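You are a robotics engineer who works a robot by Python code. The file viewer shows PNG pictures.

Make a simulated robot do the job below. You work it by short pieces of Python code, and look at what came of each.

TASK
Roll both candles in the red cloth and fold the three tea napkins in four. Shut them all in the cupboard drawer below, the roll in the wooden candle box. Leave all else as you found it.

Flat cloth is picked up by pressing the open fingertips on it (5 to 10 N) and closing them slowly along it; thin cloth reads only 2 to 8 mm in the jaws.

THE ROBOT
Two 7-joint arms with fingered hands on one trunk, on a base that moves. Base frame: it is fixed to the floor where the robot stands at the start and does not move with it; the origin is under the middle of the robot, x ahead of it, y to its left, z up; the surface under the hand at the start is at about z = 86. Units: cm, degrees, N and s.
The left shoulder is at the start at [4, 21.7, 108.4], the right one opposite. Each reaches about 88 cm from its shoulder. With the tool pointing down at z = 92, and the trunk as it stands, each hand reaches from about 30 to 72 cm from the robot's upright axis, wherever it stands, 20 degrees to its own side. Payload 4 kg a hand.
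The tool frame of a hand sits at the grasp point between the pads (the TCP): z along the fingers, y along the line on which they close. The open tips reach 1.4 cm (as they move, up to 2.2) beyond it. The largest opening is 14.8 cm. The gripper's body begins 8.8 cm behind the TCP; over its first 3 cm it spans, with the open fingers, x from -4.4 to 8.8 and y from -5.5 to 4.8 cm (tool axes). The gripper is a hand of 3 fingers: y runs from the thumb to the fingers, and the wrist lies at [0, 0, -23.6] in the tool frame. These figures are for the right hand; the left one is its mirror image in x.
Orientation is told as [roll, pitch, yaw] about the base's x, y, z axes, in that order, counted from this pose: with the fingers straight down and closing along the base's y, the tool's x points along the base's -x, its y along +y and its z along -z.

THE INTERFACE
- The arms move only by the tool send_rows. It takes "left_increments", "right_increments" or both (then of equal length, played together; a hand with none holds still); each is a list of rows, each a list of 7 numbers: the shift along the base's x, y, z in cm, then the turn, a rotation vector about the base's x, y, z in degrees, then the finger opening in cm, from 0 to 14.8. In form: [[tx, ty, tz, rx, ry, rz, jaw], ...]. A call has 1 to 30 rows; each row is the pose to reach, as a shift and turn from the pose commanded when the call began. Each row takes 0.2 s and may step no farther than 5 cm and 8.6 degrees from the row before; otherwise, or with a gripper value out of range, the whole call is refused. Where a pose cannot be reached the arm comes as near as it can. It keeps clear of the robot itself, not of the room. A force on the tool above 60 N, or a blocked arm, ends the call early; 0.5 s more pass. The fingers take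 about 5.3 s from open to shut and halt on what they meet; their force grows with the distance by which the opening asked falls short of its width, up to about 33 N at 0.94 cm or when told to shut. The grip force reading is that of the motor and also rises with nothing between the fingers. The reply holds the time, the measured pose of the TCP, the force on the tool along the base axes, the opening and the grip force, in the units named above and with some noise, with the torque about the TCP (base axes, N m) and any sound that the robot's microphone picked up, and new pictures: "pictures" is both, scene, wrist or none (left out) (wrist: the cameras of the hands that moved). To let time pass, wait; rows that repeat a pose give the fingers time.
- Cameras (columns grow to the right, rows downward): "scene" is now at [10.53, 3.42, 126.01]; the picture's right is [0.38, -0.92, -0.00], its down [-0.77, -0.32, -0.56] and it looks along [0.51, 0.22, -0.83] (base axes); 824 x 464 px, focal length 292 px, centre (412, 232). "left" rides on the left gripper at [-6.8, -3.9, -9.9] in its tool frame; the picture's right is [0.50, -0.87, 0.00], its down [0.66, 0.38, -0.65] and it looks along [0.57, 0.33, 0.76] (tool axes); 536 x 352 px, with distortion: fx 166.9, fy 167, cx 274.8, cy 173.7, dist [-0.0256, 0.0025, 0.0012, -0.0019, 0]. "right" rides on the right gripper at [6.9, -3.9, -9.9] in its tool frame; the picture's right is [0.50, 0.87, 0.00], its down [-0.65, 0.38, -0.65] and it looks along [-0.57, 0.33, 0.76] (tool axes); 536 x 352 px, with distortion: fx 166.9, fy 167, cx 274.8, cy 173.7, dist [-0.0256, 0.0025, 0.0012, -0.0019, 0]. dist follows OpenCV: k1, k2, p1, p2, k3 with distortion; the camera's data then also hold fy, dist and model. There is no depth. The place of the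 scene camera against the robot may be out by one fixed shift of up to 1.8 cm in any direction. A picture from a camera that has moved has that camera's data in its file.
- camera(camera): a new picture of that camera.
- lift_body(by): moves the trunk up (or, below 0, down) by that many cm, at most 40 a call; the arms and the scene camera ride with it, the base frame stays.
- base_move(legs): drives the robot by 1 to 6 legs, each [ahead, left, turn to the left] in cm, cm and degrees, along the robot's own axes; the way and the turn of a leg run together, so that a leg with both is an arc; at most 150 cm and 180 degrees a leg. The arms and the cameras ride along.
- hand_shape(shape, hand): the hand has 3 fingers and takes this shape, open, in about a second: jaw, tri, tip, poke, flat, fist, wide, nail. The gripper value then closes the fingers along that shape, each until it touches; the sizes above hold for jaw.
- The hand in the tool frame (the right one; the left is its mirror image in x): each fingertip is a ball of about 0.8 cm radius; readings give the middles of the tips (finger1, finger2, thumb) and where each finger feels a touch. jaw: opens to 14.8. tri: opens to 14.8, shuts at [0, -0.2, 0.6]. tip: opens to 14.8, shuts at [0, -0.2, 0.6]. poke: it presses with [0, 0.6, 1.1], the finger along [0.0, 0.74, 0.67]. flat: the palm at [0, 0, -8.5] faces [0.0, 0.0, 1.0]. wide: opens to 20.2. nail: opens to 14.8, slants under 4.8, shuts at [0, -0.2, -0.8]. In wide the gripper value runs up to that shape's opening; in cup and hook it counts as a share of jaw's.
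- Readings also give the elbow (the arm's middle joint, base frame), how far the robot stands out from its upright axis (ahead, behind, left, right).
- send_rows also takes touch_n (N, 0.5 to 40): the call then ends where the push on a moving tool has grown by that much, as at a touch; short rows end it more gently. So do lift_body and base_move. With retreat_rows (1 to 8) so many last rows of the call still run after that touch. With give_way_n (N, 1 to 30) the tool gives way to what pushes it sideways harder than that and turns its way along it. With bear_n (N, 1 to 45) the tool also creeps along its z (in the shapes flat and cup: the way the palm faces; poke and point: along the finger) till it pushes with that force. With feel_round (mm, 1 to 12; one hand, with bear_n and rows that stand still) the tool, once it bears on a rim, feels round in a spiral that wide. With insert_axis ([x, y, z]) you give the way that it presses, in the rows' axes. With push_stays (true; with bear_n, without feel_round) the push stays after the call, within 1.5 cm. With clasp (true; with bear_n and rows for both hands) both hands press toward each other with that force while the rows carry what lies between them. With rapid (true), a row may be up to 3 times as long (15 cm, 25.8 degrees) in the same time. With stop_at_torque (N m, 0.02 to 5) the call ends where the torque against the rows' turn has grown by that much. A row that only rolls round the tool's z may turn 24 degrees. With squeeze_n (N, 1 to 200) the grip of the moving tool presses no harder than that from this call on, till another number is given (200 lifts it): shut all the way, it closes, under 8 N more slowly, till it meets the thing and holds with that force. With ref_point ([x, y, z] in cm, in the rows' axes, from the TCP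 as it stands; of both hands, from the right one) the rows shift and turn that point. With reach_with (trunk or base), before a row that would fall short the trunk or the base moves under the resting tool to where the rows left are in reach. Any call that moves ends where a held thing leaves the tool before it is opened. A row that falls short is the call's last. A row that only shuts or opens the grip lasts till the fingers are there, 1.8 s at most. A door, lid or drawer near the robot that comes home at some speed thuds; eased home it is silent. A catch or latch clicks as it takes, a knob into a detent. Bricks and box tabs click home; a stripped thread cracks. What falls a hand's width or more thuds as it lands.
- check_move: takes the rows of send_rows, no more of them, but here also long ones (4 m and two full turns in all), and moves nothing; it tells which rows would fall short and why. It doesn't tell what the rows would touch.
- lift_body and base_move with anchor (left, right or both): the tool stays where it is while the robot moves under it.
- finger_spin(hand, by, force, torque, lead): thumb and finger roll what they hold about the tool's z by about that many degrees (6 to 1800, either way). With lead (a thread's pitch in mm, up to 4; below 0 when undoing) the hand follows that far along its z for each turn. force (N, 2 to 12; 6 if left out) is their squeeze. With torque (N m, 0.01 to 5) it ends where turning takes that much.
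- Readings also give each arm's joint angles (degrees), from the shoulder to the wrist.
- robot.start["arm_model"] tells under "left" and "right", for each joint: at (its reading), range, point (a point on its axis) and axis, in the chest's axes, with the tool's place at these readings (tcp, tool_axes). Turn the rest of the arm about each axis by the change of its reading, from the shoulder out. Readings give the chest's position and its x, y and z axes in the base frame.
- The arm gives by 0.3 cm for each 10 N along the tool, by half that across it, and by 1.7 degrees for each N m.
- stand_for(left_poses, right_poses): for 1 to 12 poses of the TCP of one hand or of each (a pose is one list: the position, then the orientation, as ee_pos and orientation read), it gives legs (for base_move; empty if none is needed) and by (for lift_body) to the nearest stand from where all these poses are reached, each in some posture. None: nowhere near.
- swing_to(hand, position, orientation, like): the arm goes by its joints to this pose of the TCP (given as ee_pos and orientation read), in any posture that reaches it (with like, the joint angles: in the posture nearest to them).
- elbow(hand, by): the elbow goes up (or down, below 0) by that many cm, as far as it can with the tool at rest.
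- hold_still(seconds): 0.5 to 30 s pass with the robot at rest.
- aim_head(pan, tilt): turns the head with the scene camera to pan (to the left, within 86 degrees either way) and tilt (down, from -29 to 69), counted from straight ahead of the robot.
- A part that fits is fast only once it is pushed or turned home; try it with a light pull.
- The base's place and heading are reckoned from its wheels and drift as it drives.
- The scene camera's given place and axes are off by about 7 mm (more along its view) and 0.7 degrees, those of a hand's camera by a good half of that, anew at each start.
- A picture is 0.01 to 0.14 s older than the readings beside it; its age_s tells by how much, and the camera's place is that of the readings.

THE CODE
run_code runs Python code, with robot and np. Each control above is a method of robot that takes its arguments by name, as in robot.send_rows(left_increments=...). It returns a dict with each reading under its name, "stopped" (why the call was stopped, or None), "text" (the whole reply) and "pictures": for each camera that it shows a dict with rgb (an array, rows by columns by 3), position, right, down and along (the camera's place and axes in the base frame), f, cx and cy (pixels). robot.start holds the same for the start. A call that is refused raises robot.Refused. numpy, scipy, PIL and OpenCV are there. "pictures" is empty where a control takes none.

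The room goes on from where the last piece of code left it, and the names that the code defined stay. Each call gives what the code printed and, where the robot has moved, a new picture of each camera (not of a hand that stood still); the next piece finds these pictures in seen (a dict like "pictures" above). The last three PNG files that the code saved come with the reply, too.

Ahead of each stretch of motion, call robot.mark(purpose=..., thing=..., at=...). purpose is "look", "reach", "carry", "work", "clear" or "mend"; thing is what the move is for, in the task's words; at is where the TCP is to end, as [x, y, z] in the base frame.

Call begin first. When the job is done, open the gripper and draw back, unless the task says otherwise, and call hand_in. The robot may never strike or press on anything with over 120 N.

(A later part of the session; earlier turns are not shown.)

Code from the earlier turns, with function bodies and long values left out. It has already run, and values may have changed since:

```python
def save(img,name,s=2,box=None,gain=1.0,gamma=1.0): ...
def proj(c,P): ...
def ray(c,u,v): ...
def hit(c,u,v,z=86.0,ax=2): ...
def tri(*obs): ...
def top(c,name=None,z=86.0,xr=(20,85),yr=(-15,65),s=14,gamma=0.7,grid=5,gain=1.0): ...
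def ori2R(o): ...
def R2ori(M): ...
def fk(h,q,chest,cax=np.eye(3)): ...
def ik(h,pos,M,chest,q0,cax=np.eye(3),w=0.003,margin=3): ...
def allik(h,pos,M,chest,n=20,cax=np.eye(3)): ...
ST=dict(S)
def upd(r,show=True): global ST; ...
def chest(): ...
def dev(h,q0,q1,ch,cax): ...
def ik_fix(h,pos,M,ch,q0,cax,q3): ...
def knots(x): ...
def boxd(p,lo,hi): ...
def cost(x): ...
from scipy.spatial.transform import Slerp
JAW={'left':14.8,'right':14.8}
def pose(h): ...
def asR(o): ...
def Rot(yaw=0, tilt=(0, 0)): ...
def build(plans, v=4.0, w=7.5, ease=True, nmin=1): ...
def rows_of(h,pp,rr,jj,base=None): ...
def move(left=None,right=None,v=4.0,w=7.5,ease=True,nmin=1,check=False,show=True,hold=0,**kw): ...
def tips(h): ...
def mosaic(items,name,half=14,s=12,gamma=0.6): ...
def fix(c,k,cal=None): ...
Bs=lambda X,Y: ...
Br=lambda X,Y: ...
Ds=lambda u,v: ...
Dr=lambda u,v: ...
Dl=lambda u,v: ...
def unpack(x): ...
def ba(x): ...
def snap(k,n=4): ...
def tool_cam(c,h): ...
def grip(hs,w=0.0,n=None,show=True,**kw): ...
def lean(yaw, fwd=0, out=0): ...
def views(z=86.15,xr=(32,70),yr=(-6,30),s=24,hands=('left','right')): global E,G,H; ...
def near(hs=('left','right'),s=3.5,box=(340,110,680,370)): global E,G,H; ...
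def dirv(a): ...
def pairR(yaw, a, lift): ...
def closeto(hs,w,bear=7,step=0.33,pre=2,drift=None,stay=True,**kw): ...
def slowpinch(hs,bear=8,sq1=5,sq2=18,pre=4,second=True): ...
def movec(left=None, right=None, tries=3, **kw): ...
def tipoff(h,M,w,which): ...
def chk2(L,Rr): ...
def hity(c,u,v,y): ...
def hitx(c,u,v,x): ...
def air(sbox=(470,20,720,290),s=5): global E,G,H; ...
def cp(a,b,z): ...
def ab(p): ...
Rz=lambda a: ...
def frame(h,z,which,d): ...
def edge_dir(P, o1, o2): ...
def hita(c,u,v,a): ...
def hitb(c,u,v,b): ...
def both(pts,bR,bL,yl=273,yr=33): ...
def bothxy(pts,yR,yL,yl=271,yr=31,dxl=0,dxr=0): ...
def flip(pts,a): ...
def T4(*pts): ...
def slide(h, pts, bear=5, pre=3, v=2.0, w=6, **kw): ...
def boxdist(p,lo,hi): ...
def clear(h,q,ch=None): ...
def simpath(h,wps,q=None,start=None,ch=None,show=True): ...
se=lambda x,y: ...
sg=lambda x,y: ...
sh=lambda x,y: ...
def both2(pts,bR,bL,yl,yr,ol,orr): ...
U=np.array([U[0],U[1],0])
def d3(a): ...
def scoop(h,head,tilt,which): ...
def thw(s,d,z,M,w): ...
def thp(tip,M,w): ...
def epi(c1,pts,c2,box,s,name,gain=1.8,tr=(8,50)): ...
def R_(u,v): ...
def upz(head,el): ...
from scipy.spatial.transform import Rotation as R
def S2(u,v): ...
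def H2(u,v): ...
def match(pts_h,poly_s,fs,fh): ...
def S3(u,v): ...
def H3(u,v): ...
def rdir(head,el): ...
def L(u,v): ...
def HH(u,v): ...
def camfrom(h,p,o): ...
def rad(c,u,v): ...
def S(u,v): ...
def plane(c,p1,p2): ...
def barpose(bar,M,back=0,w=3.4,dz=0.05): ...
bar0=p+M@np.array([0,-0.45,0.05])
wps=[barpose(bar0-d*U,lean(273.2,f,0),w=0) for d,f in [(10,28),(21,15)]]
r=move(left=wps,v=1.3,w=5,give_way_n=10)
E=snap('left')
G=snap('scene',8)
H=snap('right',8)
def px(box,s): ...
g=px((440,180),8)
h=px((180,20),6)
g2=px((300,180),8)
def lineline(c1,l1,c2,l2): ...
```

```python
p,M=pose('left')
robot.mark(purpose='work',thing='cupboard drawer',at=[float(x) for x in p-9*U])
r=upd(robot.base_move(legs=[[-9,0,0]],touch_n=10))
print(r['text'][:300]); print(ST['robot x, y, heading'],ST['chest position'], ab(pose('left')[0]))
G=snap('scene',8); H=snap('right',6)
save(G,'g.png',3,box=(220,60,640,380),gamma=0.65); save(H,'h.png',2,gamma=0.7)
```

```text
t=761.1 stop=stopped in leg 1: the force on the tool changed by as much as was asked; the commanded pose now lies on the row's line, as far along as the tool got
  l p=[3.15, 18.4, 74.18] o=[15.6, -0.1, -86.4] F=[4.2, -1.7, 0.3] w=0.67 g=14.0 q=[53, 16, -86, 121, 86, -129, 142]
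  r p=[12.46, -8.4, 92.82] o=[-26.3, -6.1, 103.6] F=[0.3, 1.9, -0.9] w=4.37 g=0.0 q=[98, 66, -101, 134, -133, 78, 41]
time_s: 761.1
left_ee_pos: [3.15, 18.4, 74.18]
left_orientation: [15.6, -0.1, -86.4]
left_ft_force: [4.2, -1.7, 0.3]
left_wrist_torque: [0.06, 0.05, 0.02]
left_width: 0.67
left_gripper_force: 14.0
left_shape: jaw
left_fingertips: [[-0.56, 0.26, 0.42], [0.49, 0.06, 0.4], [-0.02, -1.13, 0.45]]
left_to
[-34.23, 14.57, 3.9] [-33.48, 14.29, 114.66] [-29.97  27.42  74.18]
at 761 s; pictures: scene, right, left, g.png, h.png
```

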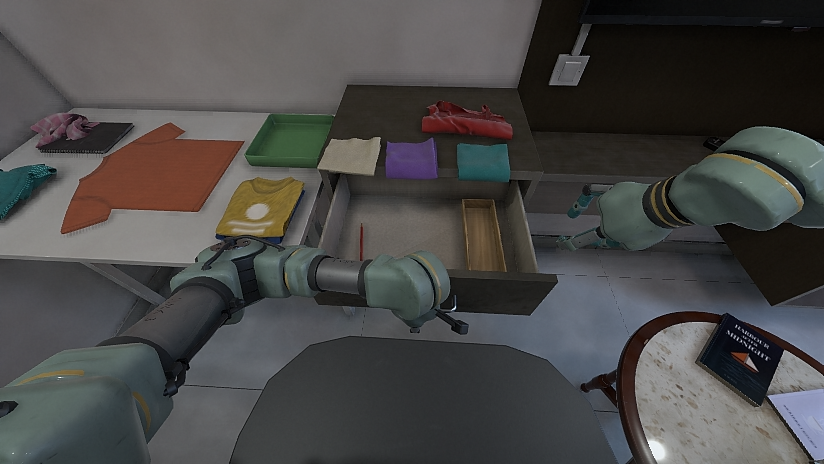

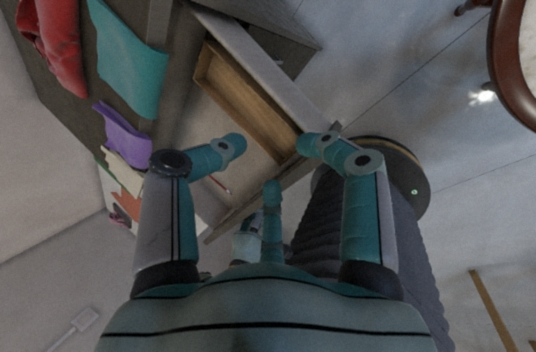

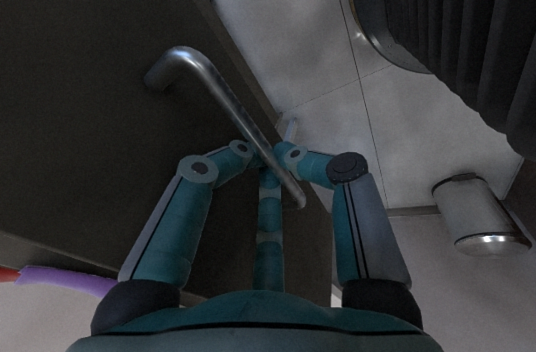

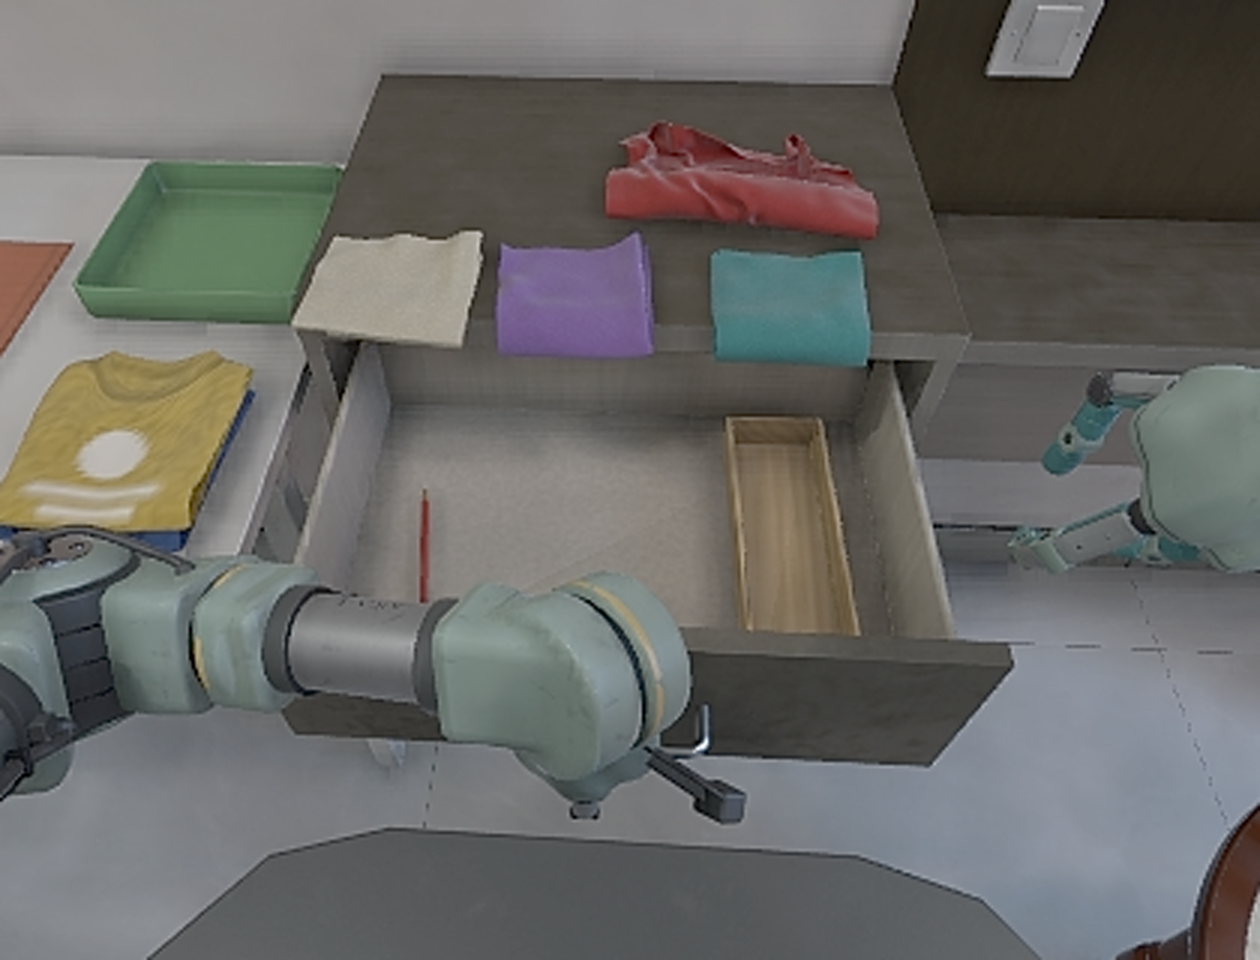

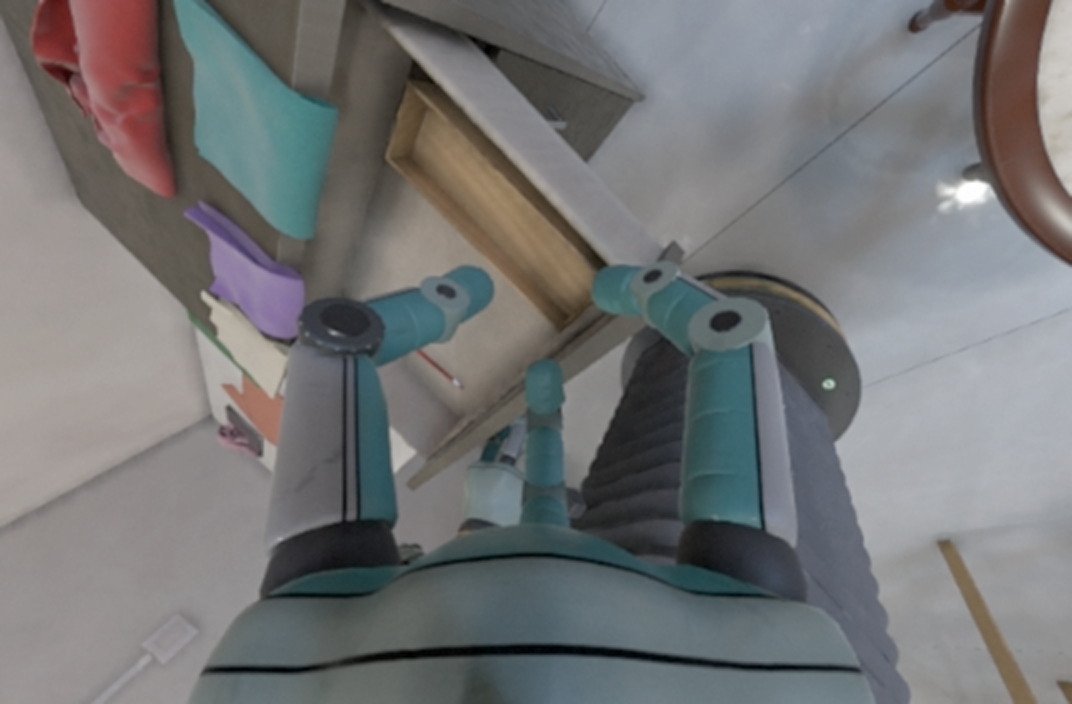

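```python
H=snap('right',8)
save(G,'g.png',8,box=(440,130,570,290),gamma=0.55); save(H,'h.png',5,box=(70,0,320,210),gamma=0.6); save(G,'g2.png',8,box=(305,90,525,200),gamma=0.55)
```

```text
at 761 s; pictures: g.png, h.png, g2.png
```

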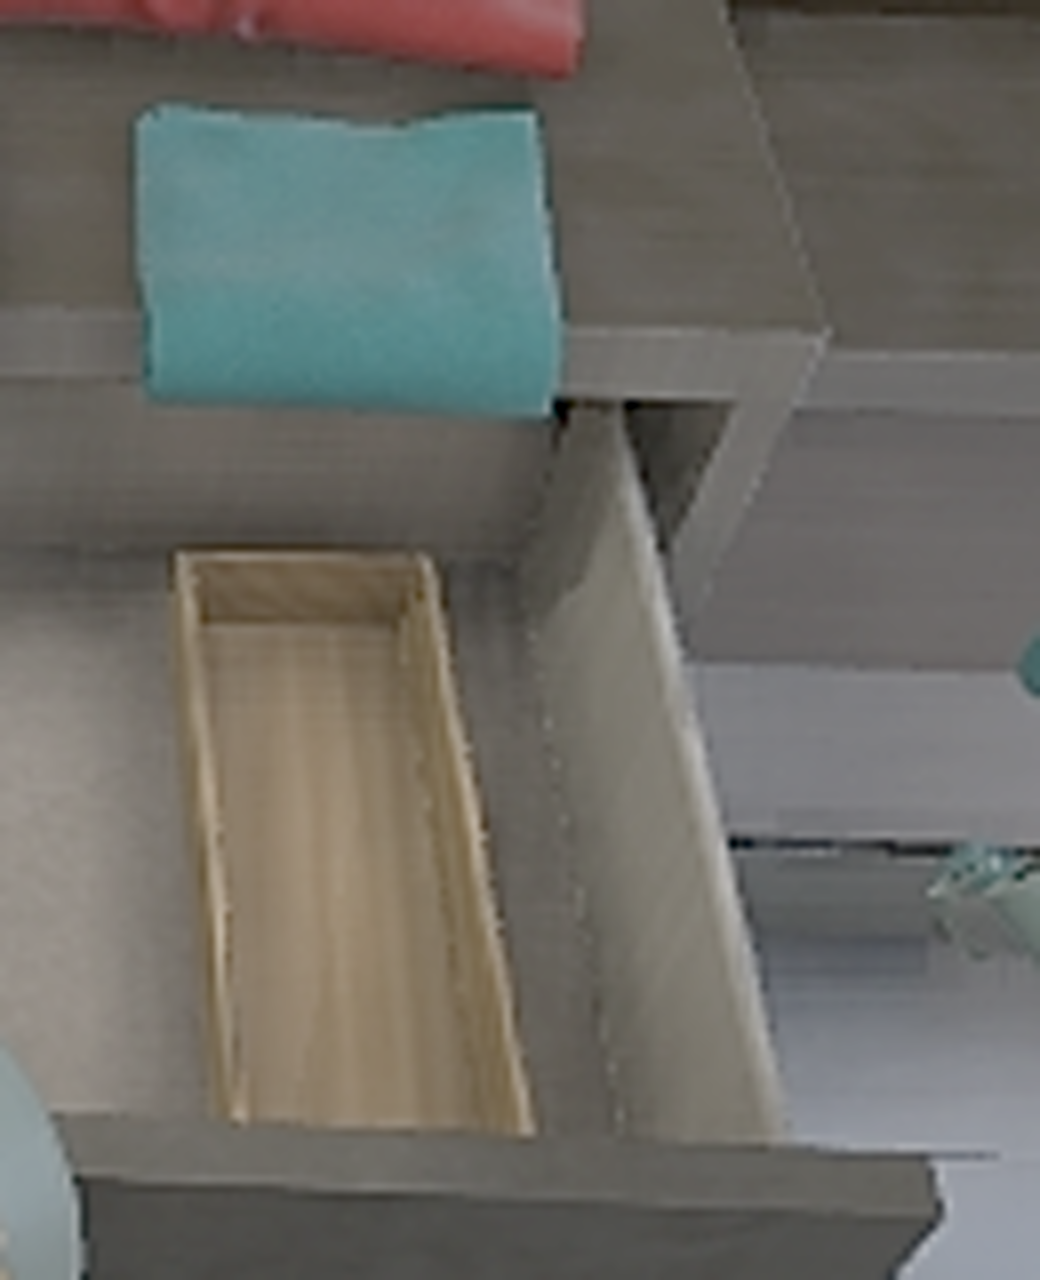

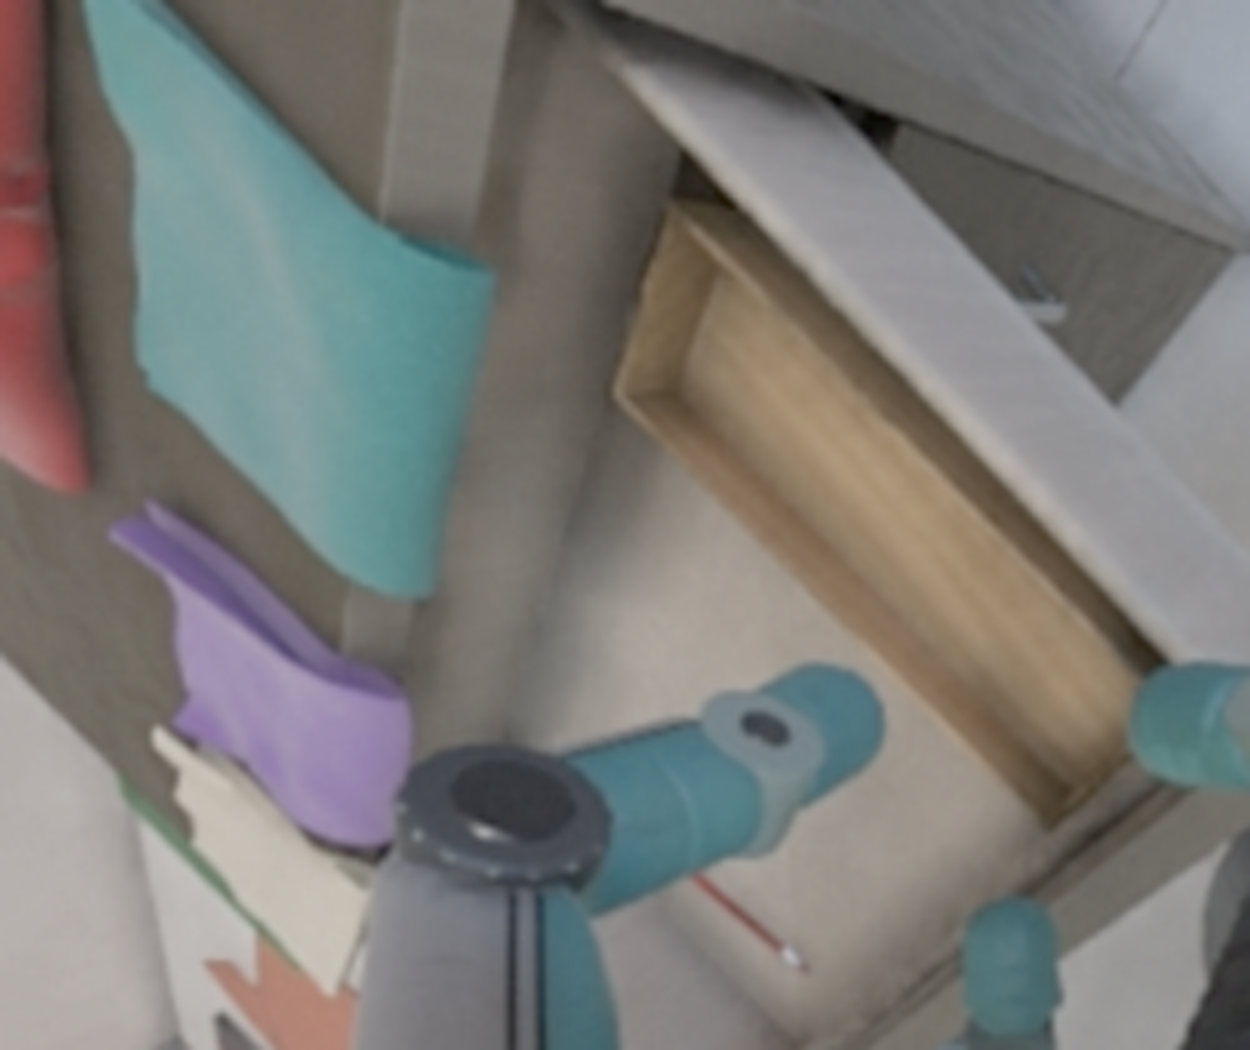

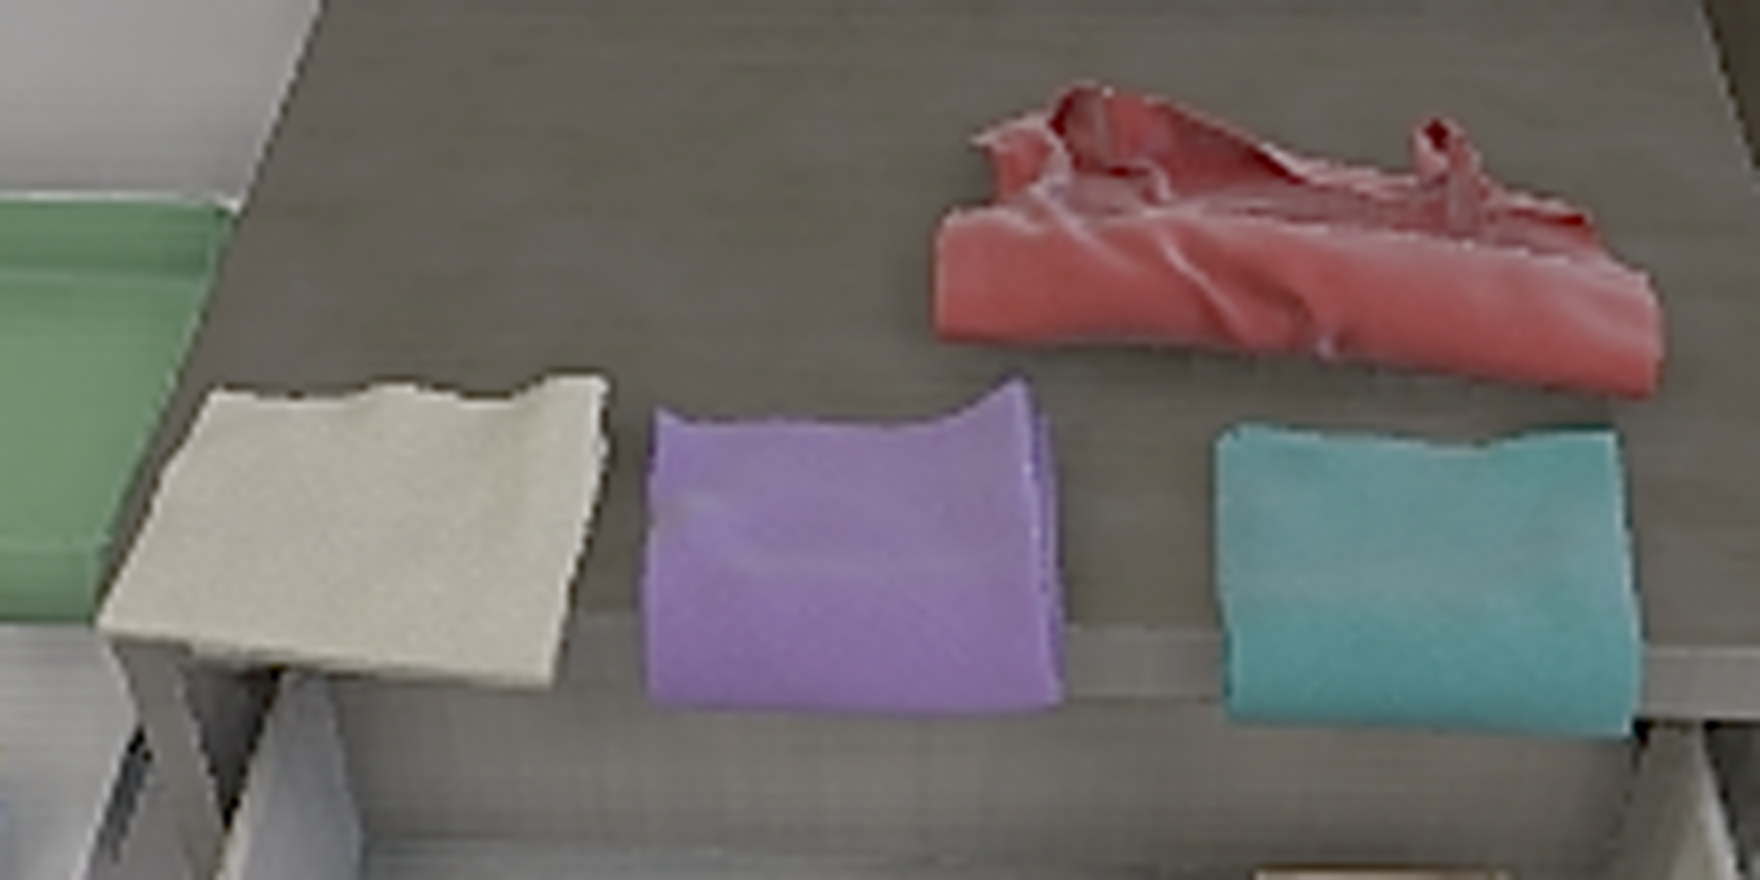

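```python
g=px((440,130),8); h=px((70,0),5); g2=px((305,90),8)
def T(name,*obs):
    p,res=tri(*obs); print(name,ab(p),res); return p
T('box back-left rim',(G,*g(178,553)),(H,*h(616,392)))
T('box back-right rim',(G,*g(430,556)),(H,*h(675,203)))
T('box back-left floor',(G,*g(200,622)),(H,*h(680,392)))
print('left rim\n',lineline(G,[g(182,556),g(238,1115)],H,[h(620,392),h(1048,824)]))
print('right rim\n',lineline(G,[g(426,558),g(526,1130)],H,[h(680,208),h(1140,680)]))
T('teal right',(G,*g(550,415)),(H,*h(494,272)))
T('teal left',(G,*g(150,400)),(H,*h(432,596)))
T('teal far right',(G,*g(537,113)),(H,*h(95,-12)))
T('teal far left',(G,*g(145,112)),(H,*h(140,370)))
T('purple right',(G,*g2(1058,705)),(H,*h(405,698)))
T('purple left',(G,*g2(650,700)),(H,*h(385,840)))
T('purple far right tip',(G,*g2(1020,380)),(H,*h(110,532)))
T('beige right',(G,*g2(552,685)),(H,*h(378,888)))
T('beige left',(G,*g2(100,628)),(H,*h(335,992)))
T('beige far right',(G,*g2(605,380)),(H,*h(155,730)))
print('slab edge',[ab(hit(G,*g2(*q),86.1)) for q in ((600,612),(1150,628),(1740,648))], ab(hit(G,*g(830,330),86.1)))
print('slab edge H',[ab(hit(H,*h(*q),86.1)) for q in ((402,10),(384,210),(345,620))])
print('slab edge lines',lineline(G,[g2(600,612),g2(1740,648)],H,[h(402,10),h(345,620)]))
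print('slab bottom lines',lineline(G,[g2(600,680),g2(1740,720)],H,[h(515,10),h(412,630)]))
for z in (68,68.5): print(z,'back floor',ab(hit(G,*g2(365,845),z)),ab(hit(G,*g(520,565),z)),'pencil',ab(hit(G,361.3,223,z+.3)),ab(hit(H,*h(808,970),z+.3)),'front-left floor',ab(hit(H,*h(815,1048),z)))
print('face top',[ab(hit(G,*g(*q),82.8)) for q in ((60,1113),(925,1155),(80,1178),(945,1218))])
print('box near-left rim',ab(hit(H,*h(1048,826),72)))
```

```text
box back-left rim [ 4.72 16.45 71.46] [0.14 0.14]
box back-right rim [ 4.64  7.55 71.86] [0.23 0.23]
box back-left floor [ 3.4  15.4  69.24] [0.18 0.18]
left rim
 [[  4.88  16.29  71.34]
 [-18.38  15.4   71.57]
 [  4.43  16.28  71.34]
 [-23.7   15.2   71.62]]
right rim
 [[  5.12   7.6   71.58]
 [-18.38   6.89  71.67]
 [  4.29   7.57  71.58]
 [-21.75   6.78  71.69]]
teal right [-0.71  7.02 83.8 ] [0.12 0.12]
teal left [-1.45 19.14 84.42] [0.09 0.09]
teal far right [ 9.    7.19 87.38] [0.27 0.27]
teal far left [10.03 19.27 86.4 ] [0.04 0.04]
purple right [-1.86 24.34 85.12] [0.07 0.07]
purple left [-1.45 36.73 84.37] [0.03 0.03]
purple far right tip [ 9.73 26.   88.16] [0.15 0.15]
beige right [-2.28 39.51 85.31] [0.16 0.16]
beige left [-1.48 53.32 86.16] [0.1 0.1]
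beige far right [ 9.96 39.41 87.47] [0.12 0.12]
slab edge [array([ 0.42, 38.36, 86.1 ]), array([ 0.73, 21.68, 86.1 ]), array([ 0.92,  4.14, 86.1 ])] [ 1.14 -0.87 86.1 ]
slab edge H [array([ 0.41,  1.88, 86.1 ]), array([ 0.29,  6.33, 86.1 ]), array([ 0.2 , 21.61, 86.1 ])]
slab edge lines [[ 4.13 39.18 82.94]
 [ 6.08  2.1  81.74]
 [ 5.96  4.45 81.82]
 [ 4.73 27.81 82.58]]
slab bottom lines [[31.91 45.76 54.98]
 [23.6  -5.98 62.98]
 [26.56 12.44 60.13]
 [36.77 76.03 50.3 ]]
68 back floor [ 7.55 50.27 68.  ] [ 8.46  3.   68.  ] pencil [-3.43 44.79 68.3 ] [-20.56  41.73  68.3 ] front-left floor [-25.15  48.58  68.  ]
68.5 back floor [ 7.07 50.08 68.5 ] [ 7.97  3.18 68.5 ] pencil [-3.82 44.65 68.8 ] [-20.58  41.01  68.8 ] front-left floor [-25.09  47.78  68.5 ]
face top [array([-25.24,  21.72,  82.8 ]), array([-25.  ,   0.86,  82.8 ]), array([-27.01,  21.24,  82.8 ]), array([-26.7 ,   0.77,  82.8 ])]
box near-left rim [-23.75  15.    72.  ]
at 761 s; pictures: none, as the robot has not moved
```

```python
print(build.jw)
OBST=[((0.3,-0.7,82.9),(41,54,86.1)),((-25,55,0),(41,160,80)),((-27.2,0.7,66),(-25,52.6,82.8)),((-25,2,66),(8,3.2,78.5)),((-25,49.6,66),(8,51,78.5)),((-25,2,60),(8,51,68)),((0.3,-0.7,0),(41,1.3,86)),((0.3,52,0),(41,54,86))]
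def fdir(h):
    sx=1 if h=='right' else -1
    return {'f1':np.array([sx*0.866,0.5,0]),'f2':np.array([-sx*0.866,0.5,0]),'th':np.array([0,-1.0,0])}
def hand_spheres(h,p,M,w):
    r=w/2+0.8; rk=5.2+0.2*w; S=[]
    for k,d in fdir(h).items():
        tip=d*r+[0,0,0.6]; kn=d*rk+[0,0,-3.6]; rt=d*3.6+[0,0,-9]
        S+=[(k+' tip',tip,0.8),(k+' mid',(tip+kn)/2,0.9),(k+' kn',kn,1.1),(k+' prox',(kn+rt)/2,1.1)]
    for z in (-10,-13,-16,-19): 
        for an in range(0,360,45): S.append(('body',np.array([3.6*np.cos(np.radians(an)),3.6*np.sin(np.radians(an)),z]),1.4))
    S.append(('wrist',np.array([0,0,-23.6]),5.5)); S.append(('cam',np.array([6.9 if h=='right' else -6.9,-3.9,-11.0]),2.4))
    return [(n,p+M@np.array(c,float),rr) for n,c,rr in S]
def hclear(h,p,M,w,skip=('tip',),obs=None):
    best=[]
    for n,c,rr in hand_spheres(h,np.array(p,float),M,w):
        if any(s in n for s in skip): continue
        for i,o in enumerate(obs or OBST): best.append((round(boxdist(c,*o)-rr,1),n,i))
    return min(best)
def hpath(h,wps,start=None,w0=None,skip=('tip',)):
    p0,M0=pose(h) if start is None else start; w0=JAW[h] if w0 is None else w0
    for p1,M1,w1 in wps:
        M1=M0 if M1 is None else M1; w1=w0 if w1 is None else w1; p1=np.array(p1,float)
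        sl=Slerp([0,1],R.from_matrix([M0,M1]))
        print('   hand',ab(p1),min(hclear(h,p0+(p1-p0)*s,sl(s).as_matrix(),w0+(w1-w0)*s,skip) for s in np.linspace(0.1,1,7)))
        p0,M0,w0=p1,M1,w1
def tipwp(h,k,tip,M,w): return (np.array(tip,float)-M@(fdir(h)[k]*(w/2+0.8)+[0,0,0.6]),M,w)
ML=scoop('left',3.6,60,'f2'); MR=scoop('right',3.6,60,'f2')
p,M=pose('left'); M17=lean(273.6,17,0)
wL=[(p-M17[:,2]*3.5-0.1*U,M17,2.6),(cp(-29.5,28,88),lean(285,12,0),3),(cp(-20,30,91),lean(335,30,0),4.5),tipwp('left','f2',cp(-7,30.5,83.4),ML,5.5)]
q=simpath('left',wL); hpath('left',wL,w0=2.6)
w2=[tipwp('left','f2',cp(-0.6,30.5,83.2),ML,5.5),tipwp('left','f2',cp(-0.7,30.5,86),ML,1),(cp(-13,32,88),ML,0),(cp(-5,36,82),scoop('left',3.6,50,'f2'),0),(cp(-9,36,70.5),scoop('left',3.6,28,'f2'),0)]
simpath('left',w2,q=q,start=wL[-1][:2]); hpath('left',w2,start=wL[-1][:2],w0=5.5)
rc=move(left=wL,check=True)
```

```text
1.0
l [ 2.  18.3 77.5] q [  59.   16.  -89.  126.   93. -133.  152.] err 0.00 elb [-1. 45. 96.] wr [ -5.  18. 100.] clear 13.4
l [ 3.6 19.  88. ] q [  77.   17.  -84.  127.  116. -128.  164.] err 0.00 elb [  3.  46. 107.] wr [ -1.  19. 111.] clear 16.8
l [13.  21.5 91. ] q [ 131.   -0. -144.  112.  103.  -39.  169.] err 6.08 elb [ -2.  36. 137.] wr [  7.  21. 115.] clear 23.8
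l [27.2 22.8 86.8] q [ 106.   10. -144.   71.  111.  -17.  169.] err 19.19 elb [  4.  43. 122.] wr [ 24.  32. 107.] clear 17.3
   hand [-31.09  27.42  77.53] (np.float64(-0.0), 'f1 kn', 2)
   hand [-29.5  28.   88. ] (np.float64(0.8), 'f1 kn', 2)
   hand [-20.  30.  91.] (np.float64(6.2), 'th mid', 2)
   hand [-5.74 30.51 86.77] (np.float64(6.1), 'th mid', 0)
l [33.6 23.2 86.6] q [  97.    2. -144.   50.  114.  -21.  169.] err 18.04 elb [  5.  38. 117.] wr [ 28.  28. 104.] clear 13.9
l [32.3 23.1 87.4] q [ 101.    4. -144.   57.  113.  -20.  169.] err 16.25 elb [  5.  39. 119.] wr [ 27.  29. 106.] clear 14.8
l [19.8 23.9 88. ] q [ 114.   20. -144.   89.  107.  -16.  169.] err 22.47 elb [  1.  49. 127.] wr [ 19.  36. 110.] clear 17.0
l [27.6 28.4 82. ] q [ 101.   15. -144.   70.  109.  -19.  169.] err 20.71 elb [  4.  46. 119.] wr [ 23.  36. 102.] clear 12.9
l [23.6 28.1 70.5] q [  88.    9. -144.   62.  120.  -29.  169.] err 14.05 elb [  4.  43. 111.] wr [22. 33. 92.] clear 8.9
   hand [ 0.66 30.51 86.57] (np.float64(2.5), 'f1 mid', 0)
   hand [-0.57 30.5  87.43] (np.float64(2.5), 'f1 mid', 0)
   hand [-13.  32.  88.] (np.float64(3.5), 'f1 mid', 0)
   hand [-5. 36. 82.] (np.float64(4.6), 'f1 mid', 0)
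   hand [-9.  36.  70.5] (np.float64(1.5), 'f2 mid', 5)
26 rows: left hand would fall short: row 12, 13, 14, 15, 16, 17, 18, 19, 20, 21, 22, 23, 24, 25, 26 (row 12: joint 7 at its end (1 is at the shoulder); short by 1.0 cm and 5.0 degrees; another posture of the arm reaches the last pose; with reach_with the robot looks for a place from which the rows are in reach)
left fingertips at the last pose, as now bent (base frame): [[27.6, 23.3, 87.0], [27.2, 22.7, 86.3], [27.9, 21.9, 87.1]]
at 761 s; pictures: scene
```

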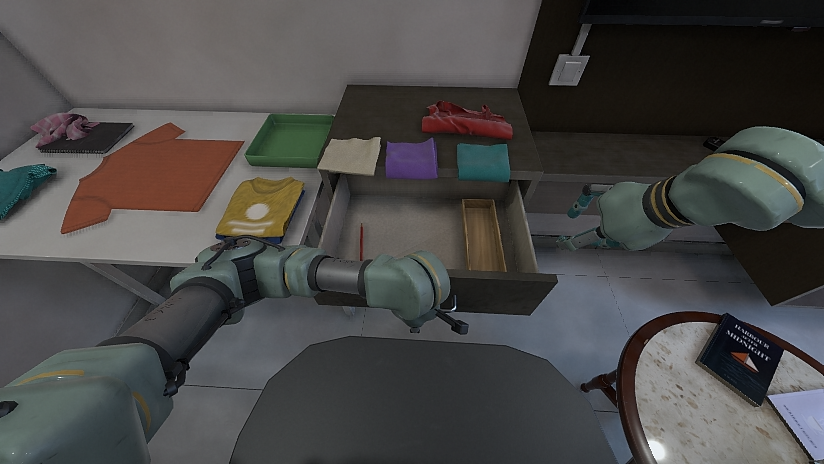

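```python
ML=scoop('left',3.6,60,'th')
wL=[(p-M17[:,2]*3.5-0.2*U,M17,2.6),(cp(-31,28,87),lean(273.6,17,0),3),(cp(-21,30,89.5),lean(273.6,40,0),4.5),tipwp('left','th',cp(-7,30.5,83.4),ML,5.5)]
q=simpath('left',wL); hpath('left',wL,w0=2.6)
w2=[tipwp('left','th',cp(-0.6,30.5,83.2),ML,5.5),tipwp('left','th',cp(-0.7,30.5,86),ML,1),(cp(-13,32,88),ML,0),(cp(-5,36,82),scoop('left',3.6,50,'th'),0),(cp(-9,36,70.5),scoop('left',3.6,28,'th'),0)]
simpath('left',w2,q=q,start=wL[-1][:2]); hpath('left',w2,start=wL[-1][:2],w0=5.5)
rc=move(left=wL,check=True)
wR=[tipwp('right','f2',cp(-7,13,83.0),MR,5.5)]
q=simpath('right',wR); hpath('right',wR)
w2=[tipwp('right','f2',cp(-0.6,13,82.6),MR,5.5),tipwp('right','f2',cp(-0.7,13,86),MR,1),(cp(-13,15,88),MR,0),(cp(-5,23.5,82),scoop('right',3.6,50,'f2'),0),(cp(-9,23.5,70.5),scoop('right',3.6,28,'f2'),0)]
simpath('right',w2,q=q,start=wR[-1][:2]); hpath('right',w2,start=wR[-1][:2],w0=5.5)
```

```text
l [ 1.9 18.3 77.5] q [  59.   16.  -89.  126.   93. -133.  152.] err 0.00 elb [-1. 45. 96.] wr [ -5.  18. 100.] clear 13.4
l [ 2.1 18.9 87. ] q [  76.   15.  -88.  133.  112. -132.  161.] err 0.00 elb [  3.  45. 106.] wr [ -5.  19. 110.] clear 16.5
l [12.  21.5 89.5] q [  73.   20.  -87.  131.   89. -139.  153.] err 0.00 elb [  2.  48. 104.] wr [ -3.  21. 108.] clear 21.2
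l [27.2 22.8 86.8] q [  70.   21.  -94.  106.   40. -102.  125.] err 0.00 elb [  1.  49. 102.] wr [ 7. 22. 99.] clear 13.5
   hand [-31.19  27.42  77.53] (np.float64(-0.0), 'f1 kn', 2)
   hand [-31.  28.  87.] (np.float64(1.2), 'f1 kn', 2)
   hand [-21.   30.   89.5] (np.float64(4.0), 'th mid', 2)
   hand [-5.74 30.51 86.77] (np.float64(3.2), 'th kn', 2)
l [33.6 23.2 86.6] q [ 73.  18. -96.  91.  37. -86. 117.] err 0.00 elb [  2.  47. 104.] wr [13. 22. 98.] clear 14.2
l [32.3 23.1 87.4] q [ 73.  19. -95.  95.  38. -90. 118.] err 0.00 elb [  2.  47. 104.] wr [12. 22. 99.] clear 16.2
l [19.8 23.9 88. ] q [  65.   25.  -92.  123.   46. -121.  134.] err 0.00 elb [ -1.  51. 100.] wr [ -1.  23. 100.] clear 14.1
l [27.6 28.4 82. ] q [ 69.  28. -94. 102.  44. -88. 115.] err 0.00 elb [ -1.  52. 103.] wr [10. 27. 97.] clear 12.3
l [23.6 28.1 70.5] q [ 66.  24. -97.  89.  61. -78. 101.] err 0.00 elb [ -1.  50. 100.] wr [13. 27. 91.] clear 8.4
   hand [ 0.66 30.51 86.57] (np.float64(2.5), 'f1 mid', 0)
   hand [-0.57 30.5  87.43] (np.float64(2.5), 'f1 mid', 0)
   hand [-13.  32.  88.] (np.float64(3.5), 'f1 mid', 0)
   hand [-5. 36. 82.] (np.float64(4.5), 'cam', 2)
   hand [-9.  36.  70.5] (np.float64(1.5), 'th mid', 5)
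16 rows: every row is in reach
left fingertips at the last pose, as now bent (base frame): [[27.6, 22.3, 86.8], [27.5, 23.2, 86.7], [27.0, 22.8, 85.7]]
r [28.1  5.4 86.4] q [ 110.   10. -144.  105. -161.   67.   51.] err 6.53 elb [  7.  -9. 125.] wr [ 12.   8. 103.] clear 18.5
   hand [-5.74 13.01 86.37] (np.float64(6.0), 'f1 mid', 0)
r [34.5  5.7 86. ] q [ 105.   10. -144.   91. -161.   57.   49.] err 5.95 elb [  7. -10. 122.] wr [ 17.   7. 101.] clear 17.2
r [33.3  5.6 87.4] q [ 108.   11. -144.   95. -161.   59.   50.] err 4.71 elb [  7. -10. 123.] wr [ 16.   7. 103.] clear 18.2
r [20.8  7.  88. ] q [ 116.    1. -144.  120. -161.   81.   60.] err 7.09 elb [  5.  -4. 129.] wr [  4.  11. 105.] clear 18.8
r [28.3 15.9 82. ] q [ 102.   -2. -144.   95. -161.   65.   57.] err 5.88 elb [  7.  -2. 120.] wr [11. 15. 98.] clear 12.9
r [24.3 15.7 70.5] q [  91.   -1. -143.   82. -135.   48.   40.] err 0.00 elb [  8.  -2. 113.] wr [13. 15. 91.] clear 8.4
   hand [ 0.66 13.01 85.97] (np.float64(1.9), 'f1 mid', 0)
   hand [-0.57 13.   87.43] (np.float64(1.9), 'f1 mid', 0)
   hand [-13.  15.  88.] (np.float64(3.5), 'f1 mid', 0)
   hand [-5.  23.5 82. ] (np.float64(4.6), 'f1 mid', 0)
   hand [-9.  23.5 70.5] (np.float64(1.5), 'f2 mid', 5)
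at 761 s; pictures: scene
```

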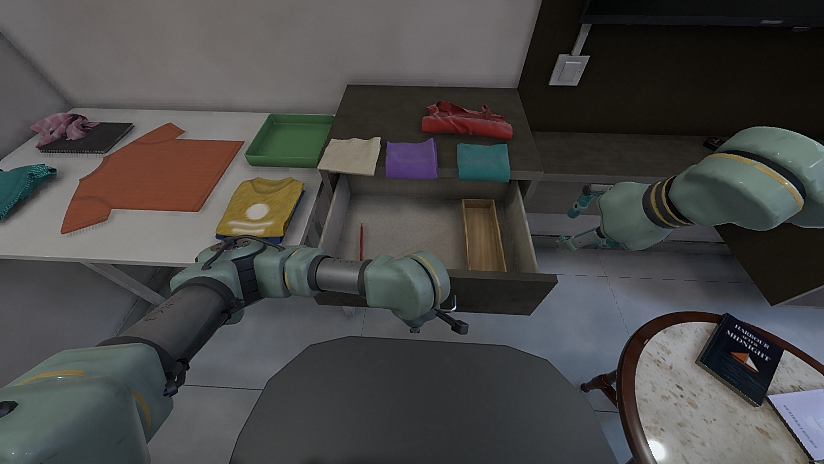

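```python
p,M=pose('left')
robot.mark(purpose='clear',thing='cupboard drawer',at=[float(x) for x in p-M17[:,2]*3.5])
r=move(left=[(p-0.25*U,M17,2.6)],ease=False,nmin=4,squeeze_n=16)
wL=[(p-M17[:,2]*3.5-0.45*U,M17,2.6),(cp(-31.2,28,87),lean(273.6,17,0),3),(cp(-21,30,89.5),lean(273.6,40,0),4.5),tipwp('left','th',cp(-6.5,30.5,83.2),ML,5.5)]
robot.mark(purpose='reach',thing='purple tea napkin',at=[float(x) for x in wL[-1][0]])
r=move(left=wL,v=3.0)
G=snap('scene',6); E=snap('left',6); H=snap('right',6)
save(G,'g.png',3,box=(220,60,640,380),gamma=0.65); save(E,'e.png',3,gamma=0.65); save(H,'h.png',4,box=(40,0,340,260),gamma=0.65); print(ab(tips('left')[2]))
```

```text
t=762.9 stop=None
  l p=[2.8, 18.42, 74.33] o=[16.7, 0.0, -86.4] F=[0.5, 0.0, 0.8] w=2.78 g=0.0 q=[53, 16, -87, 122, 85, -130, 144]
  r p=[12.45, -8.39, 92.81] o=[-26.2, -6.1, 103.6] F=[0.3, 2.4, -0.9] w=4.37 g=0.0 q=[98, 66, -101, 134, -133, 78, 41]
   ["left joints allow a turn about the tool's z of: [320.0, -30.0]", 'stops so far: 1']
t=766.5 stop=None
  l p=[27.67, 22.83, 86.56] o=[60.3, 0.0, -86.4] F=[0.4, 1.4, 1.5] w=5.47 g=0.0 q=[70, 20, -95, 105, 39, -101, 125]
  r p=[12.44, -8.4, 92.83] o=[-26.3, -6.1, 103.6] F=[0.1, 2.3, -0.9] w=4.37 g=0.0 q=[98, 66, -101, 134, -133, 78, 41]
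   ["left joints allow a turn about the tool's z of: [340.0, -110.0]", 'stops so far: 1']
[-6.5  30.42 83.19]
at 766 s; pictures: scene, left, g.png, e.png, h.png
```

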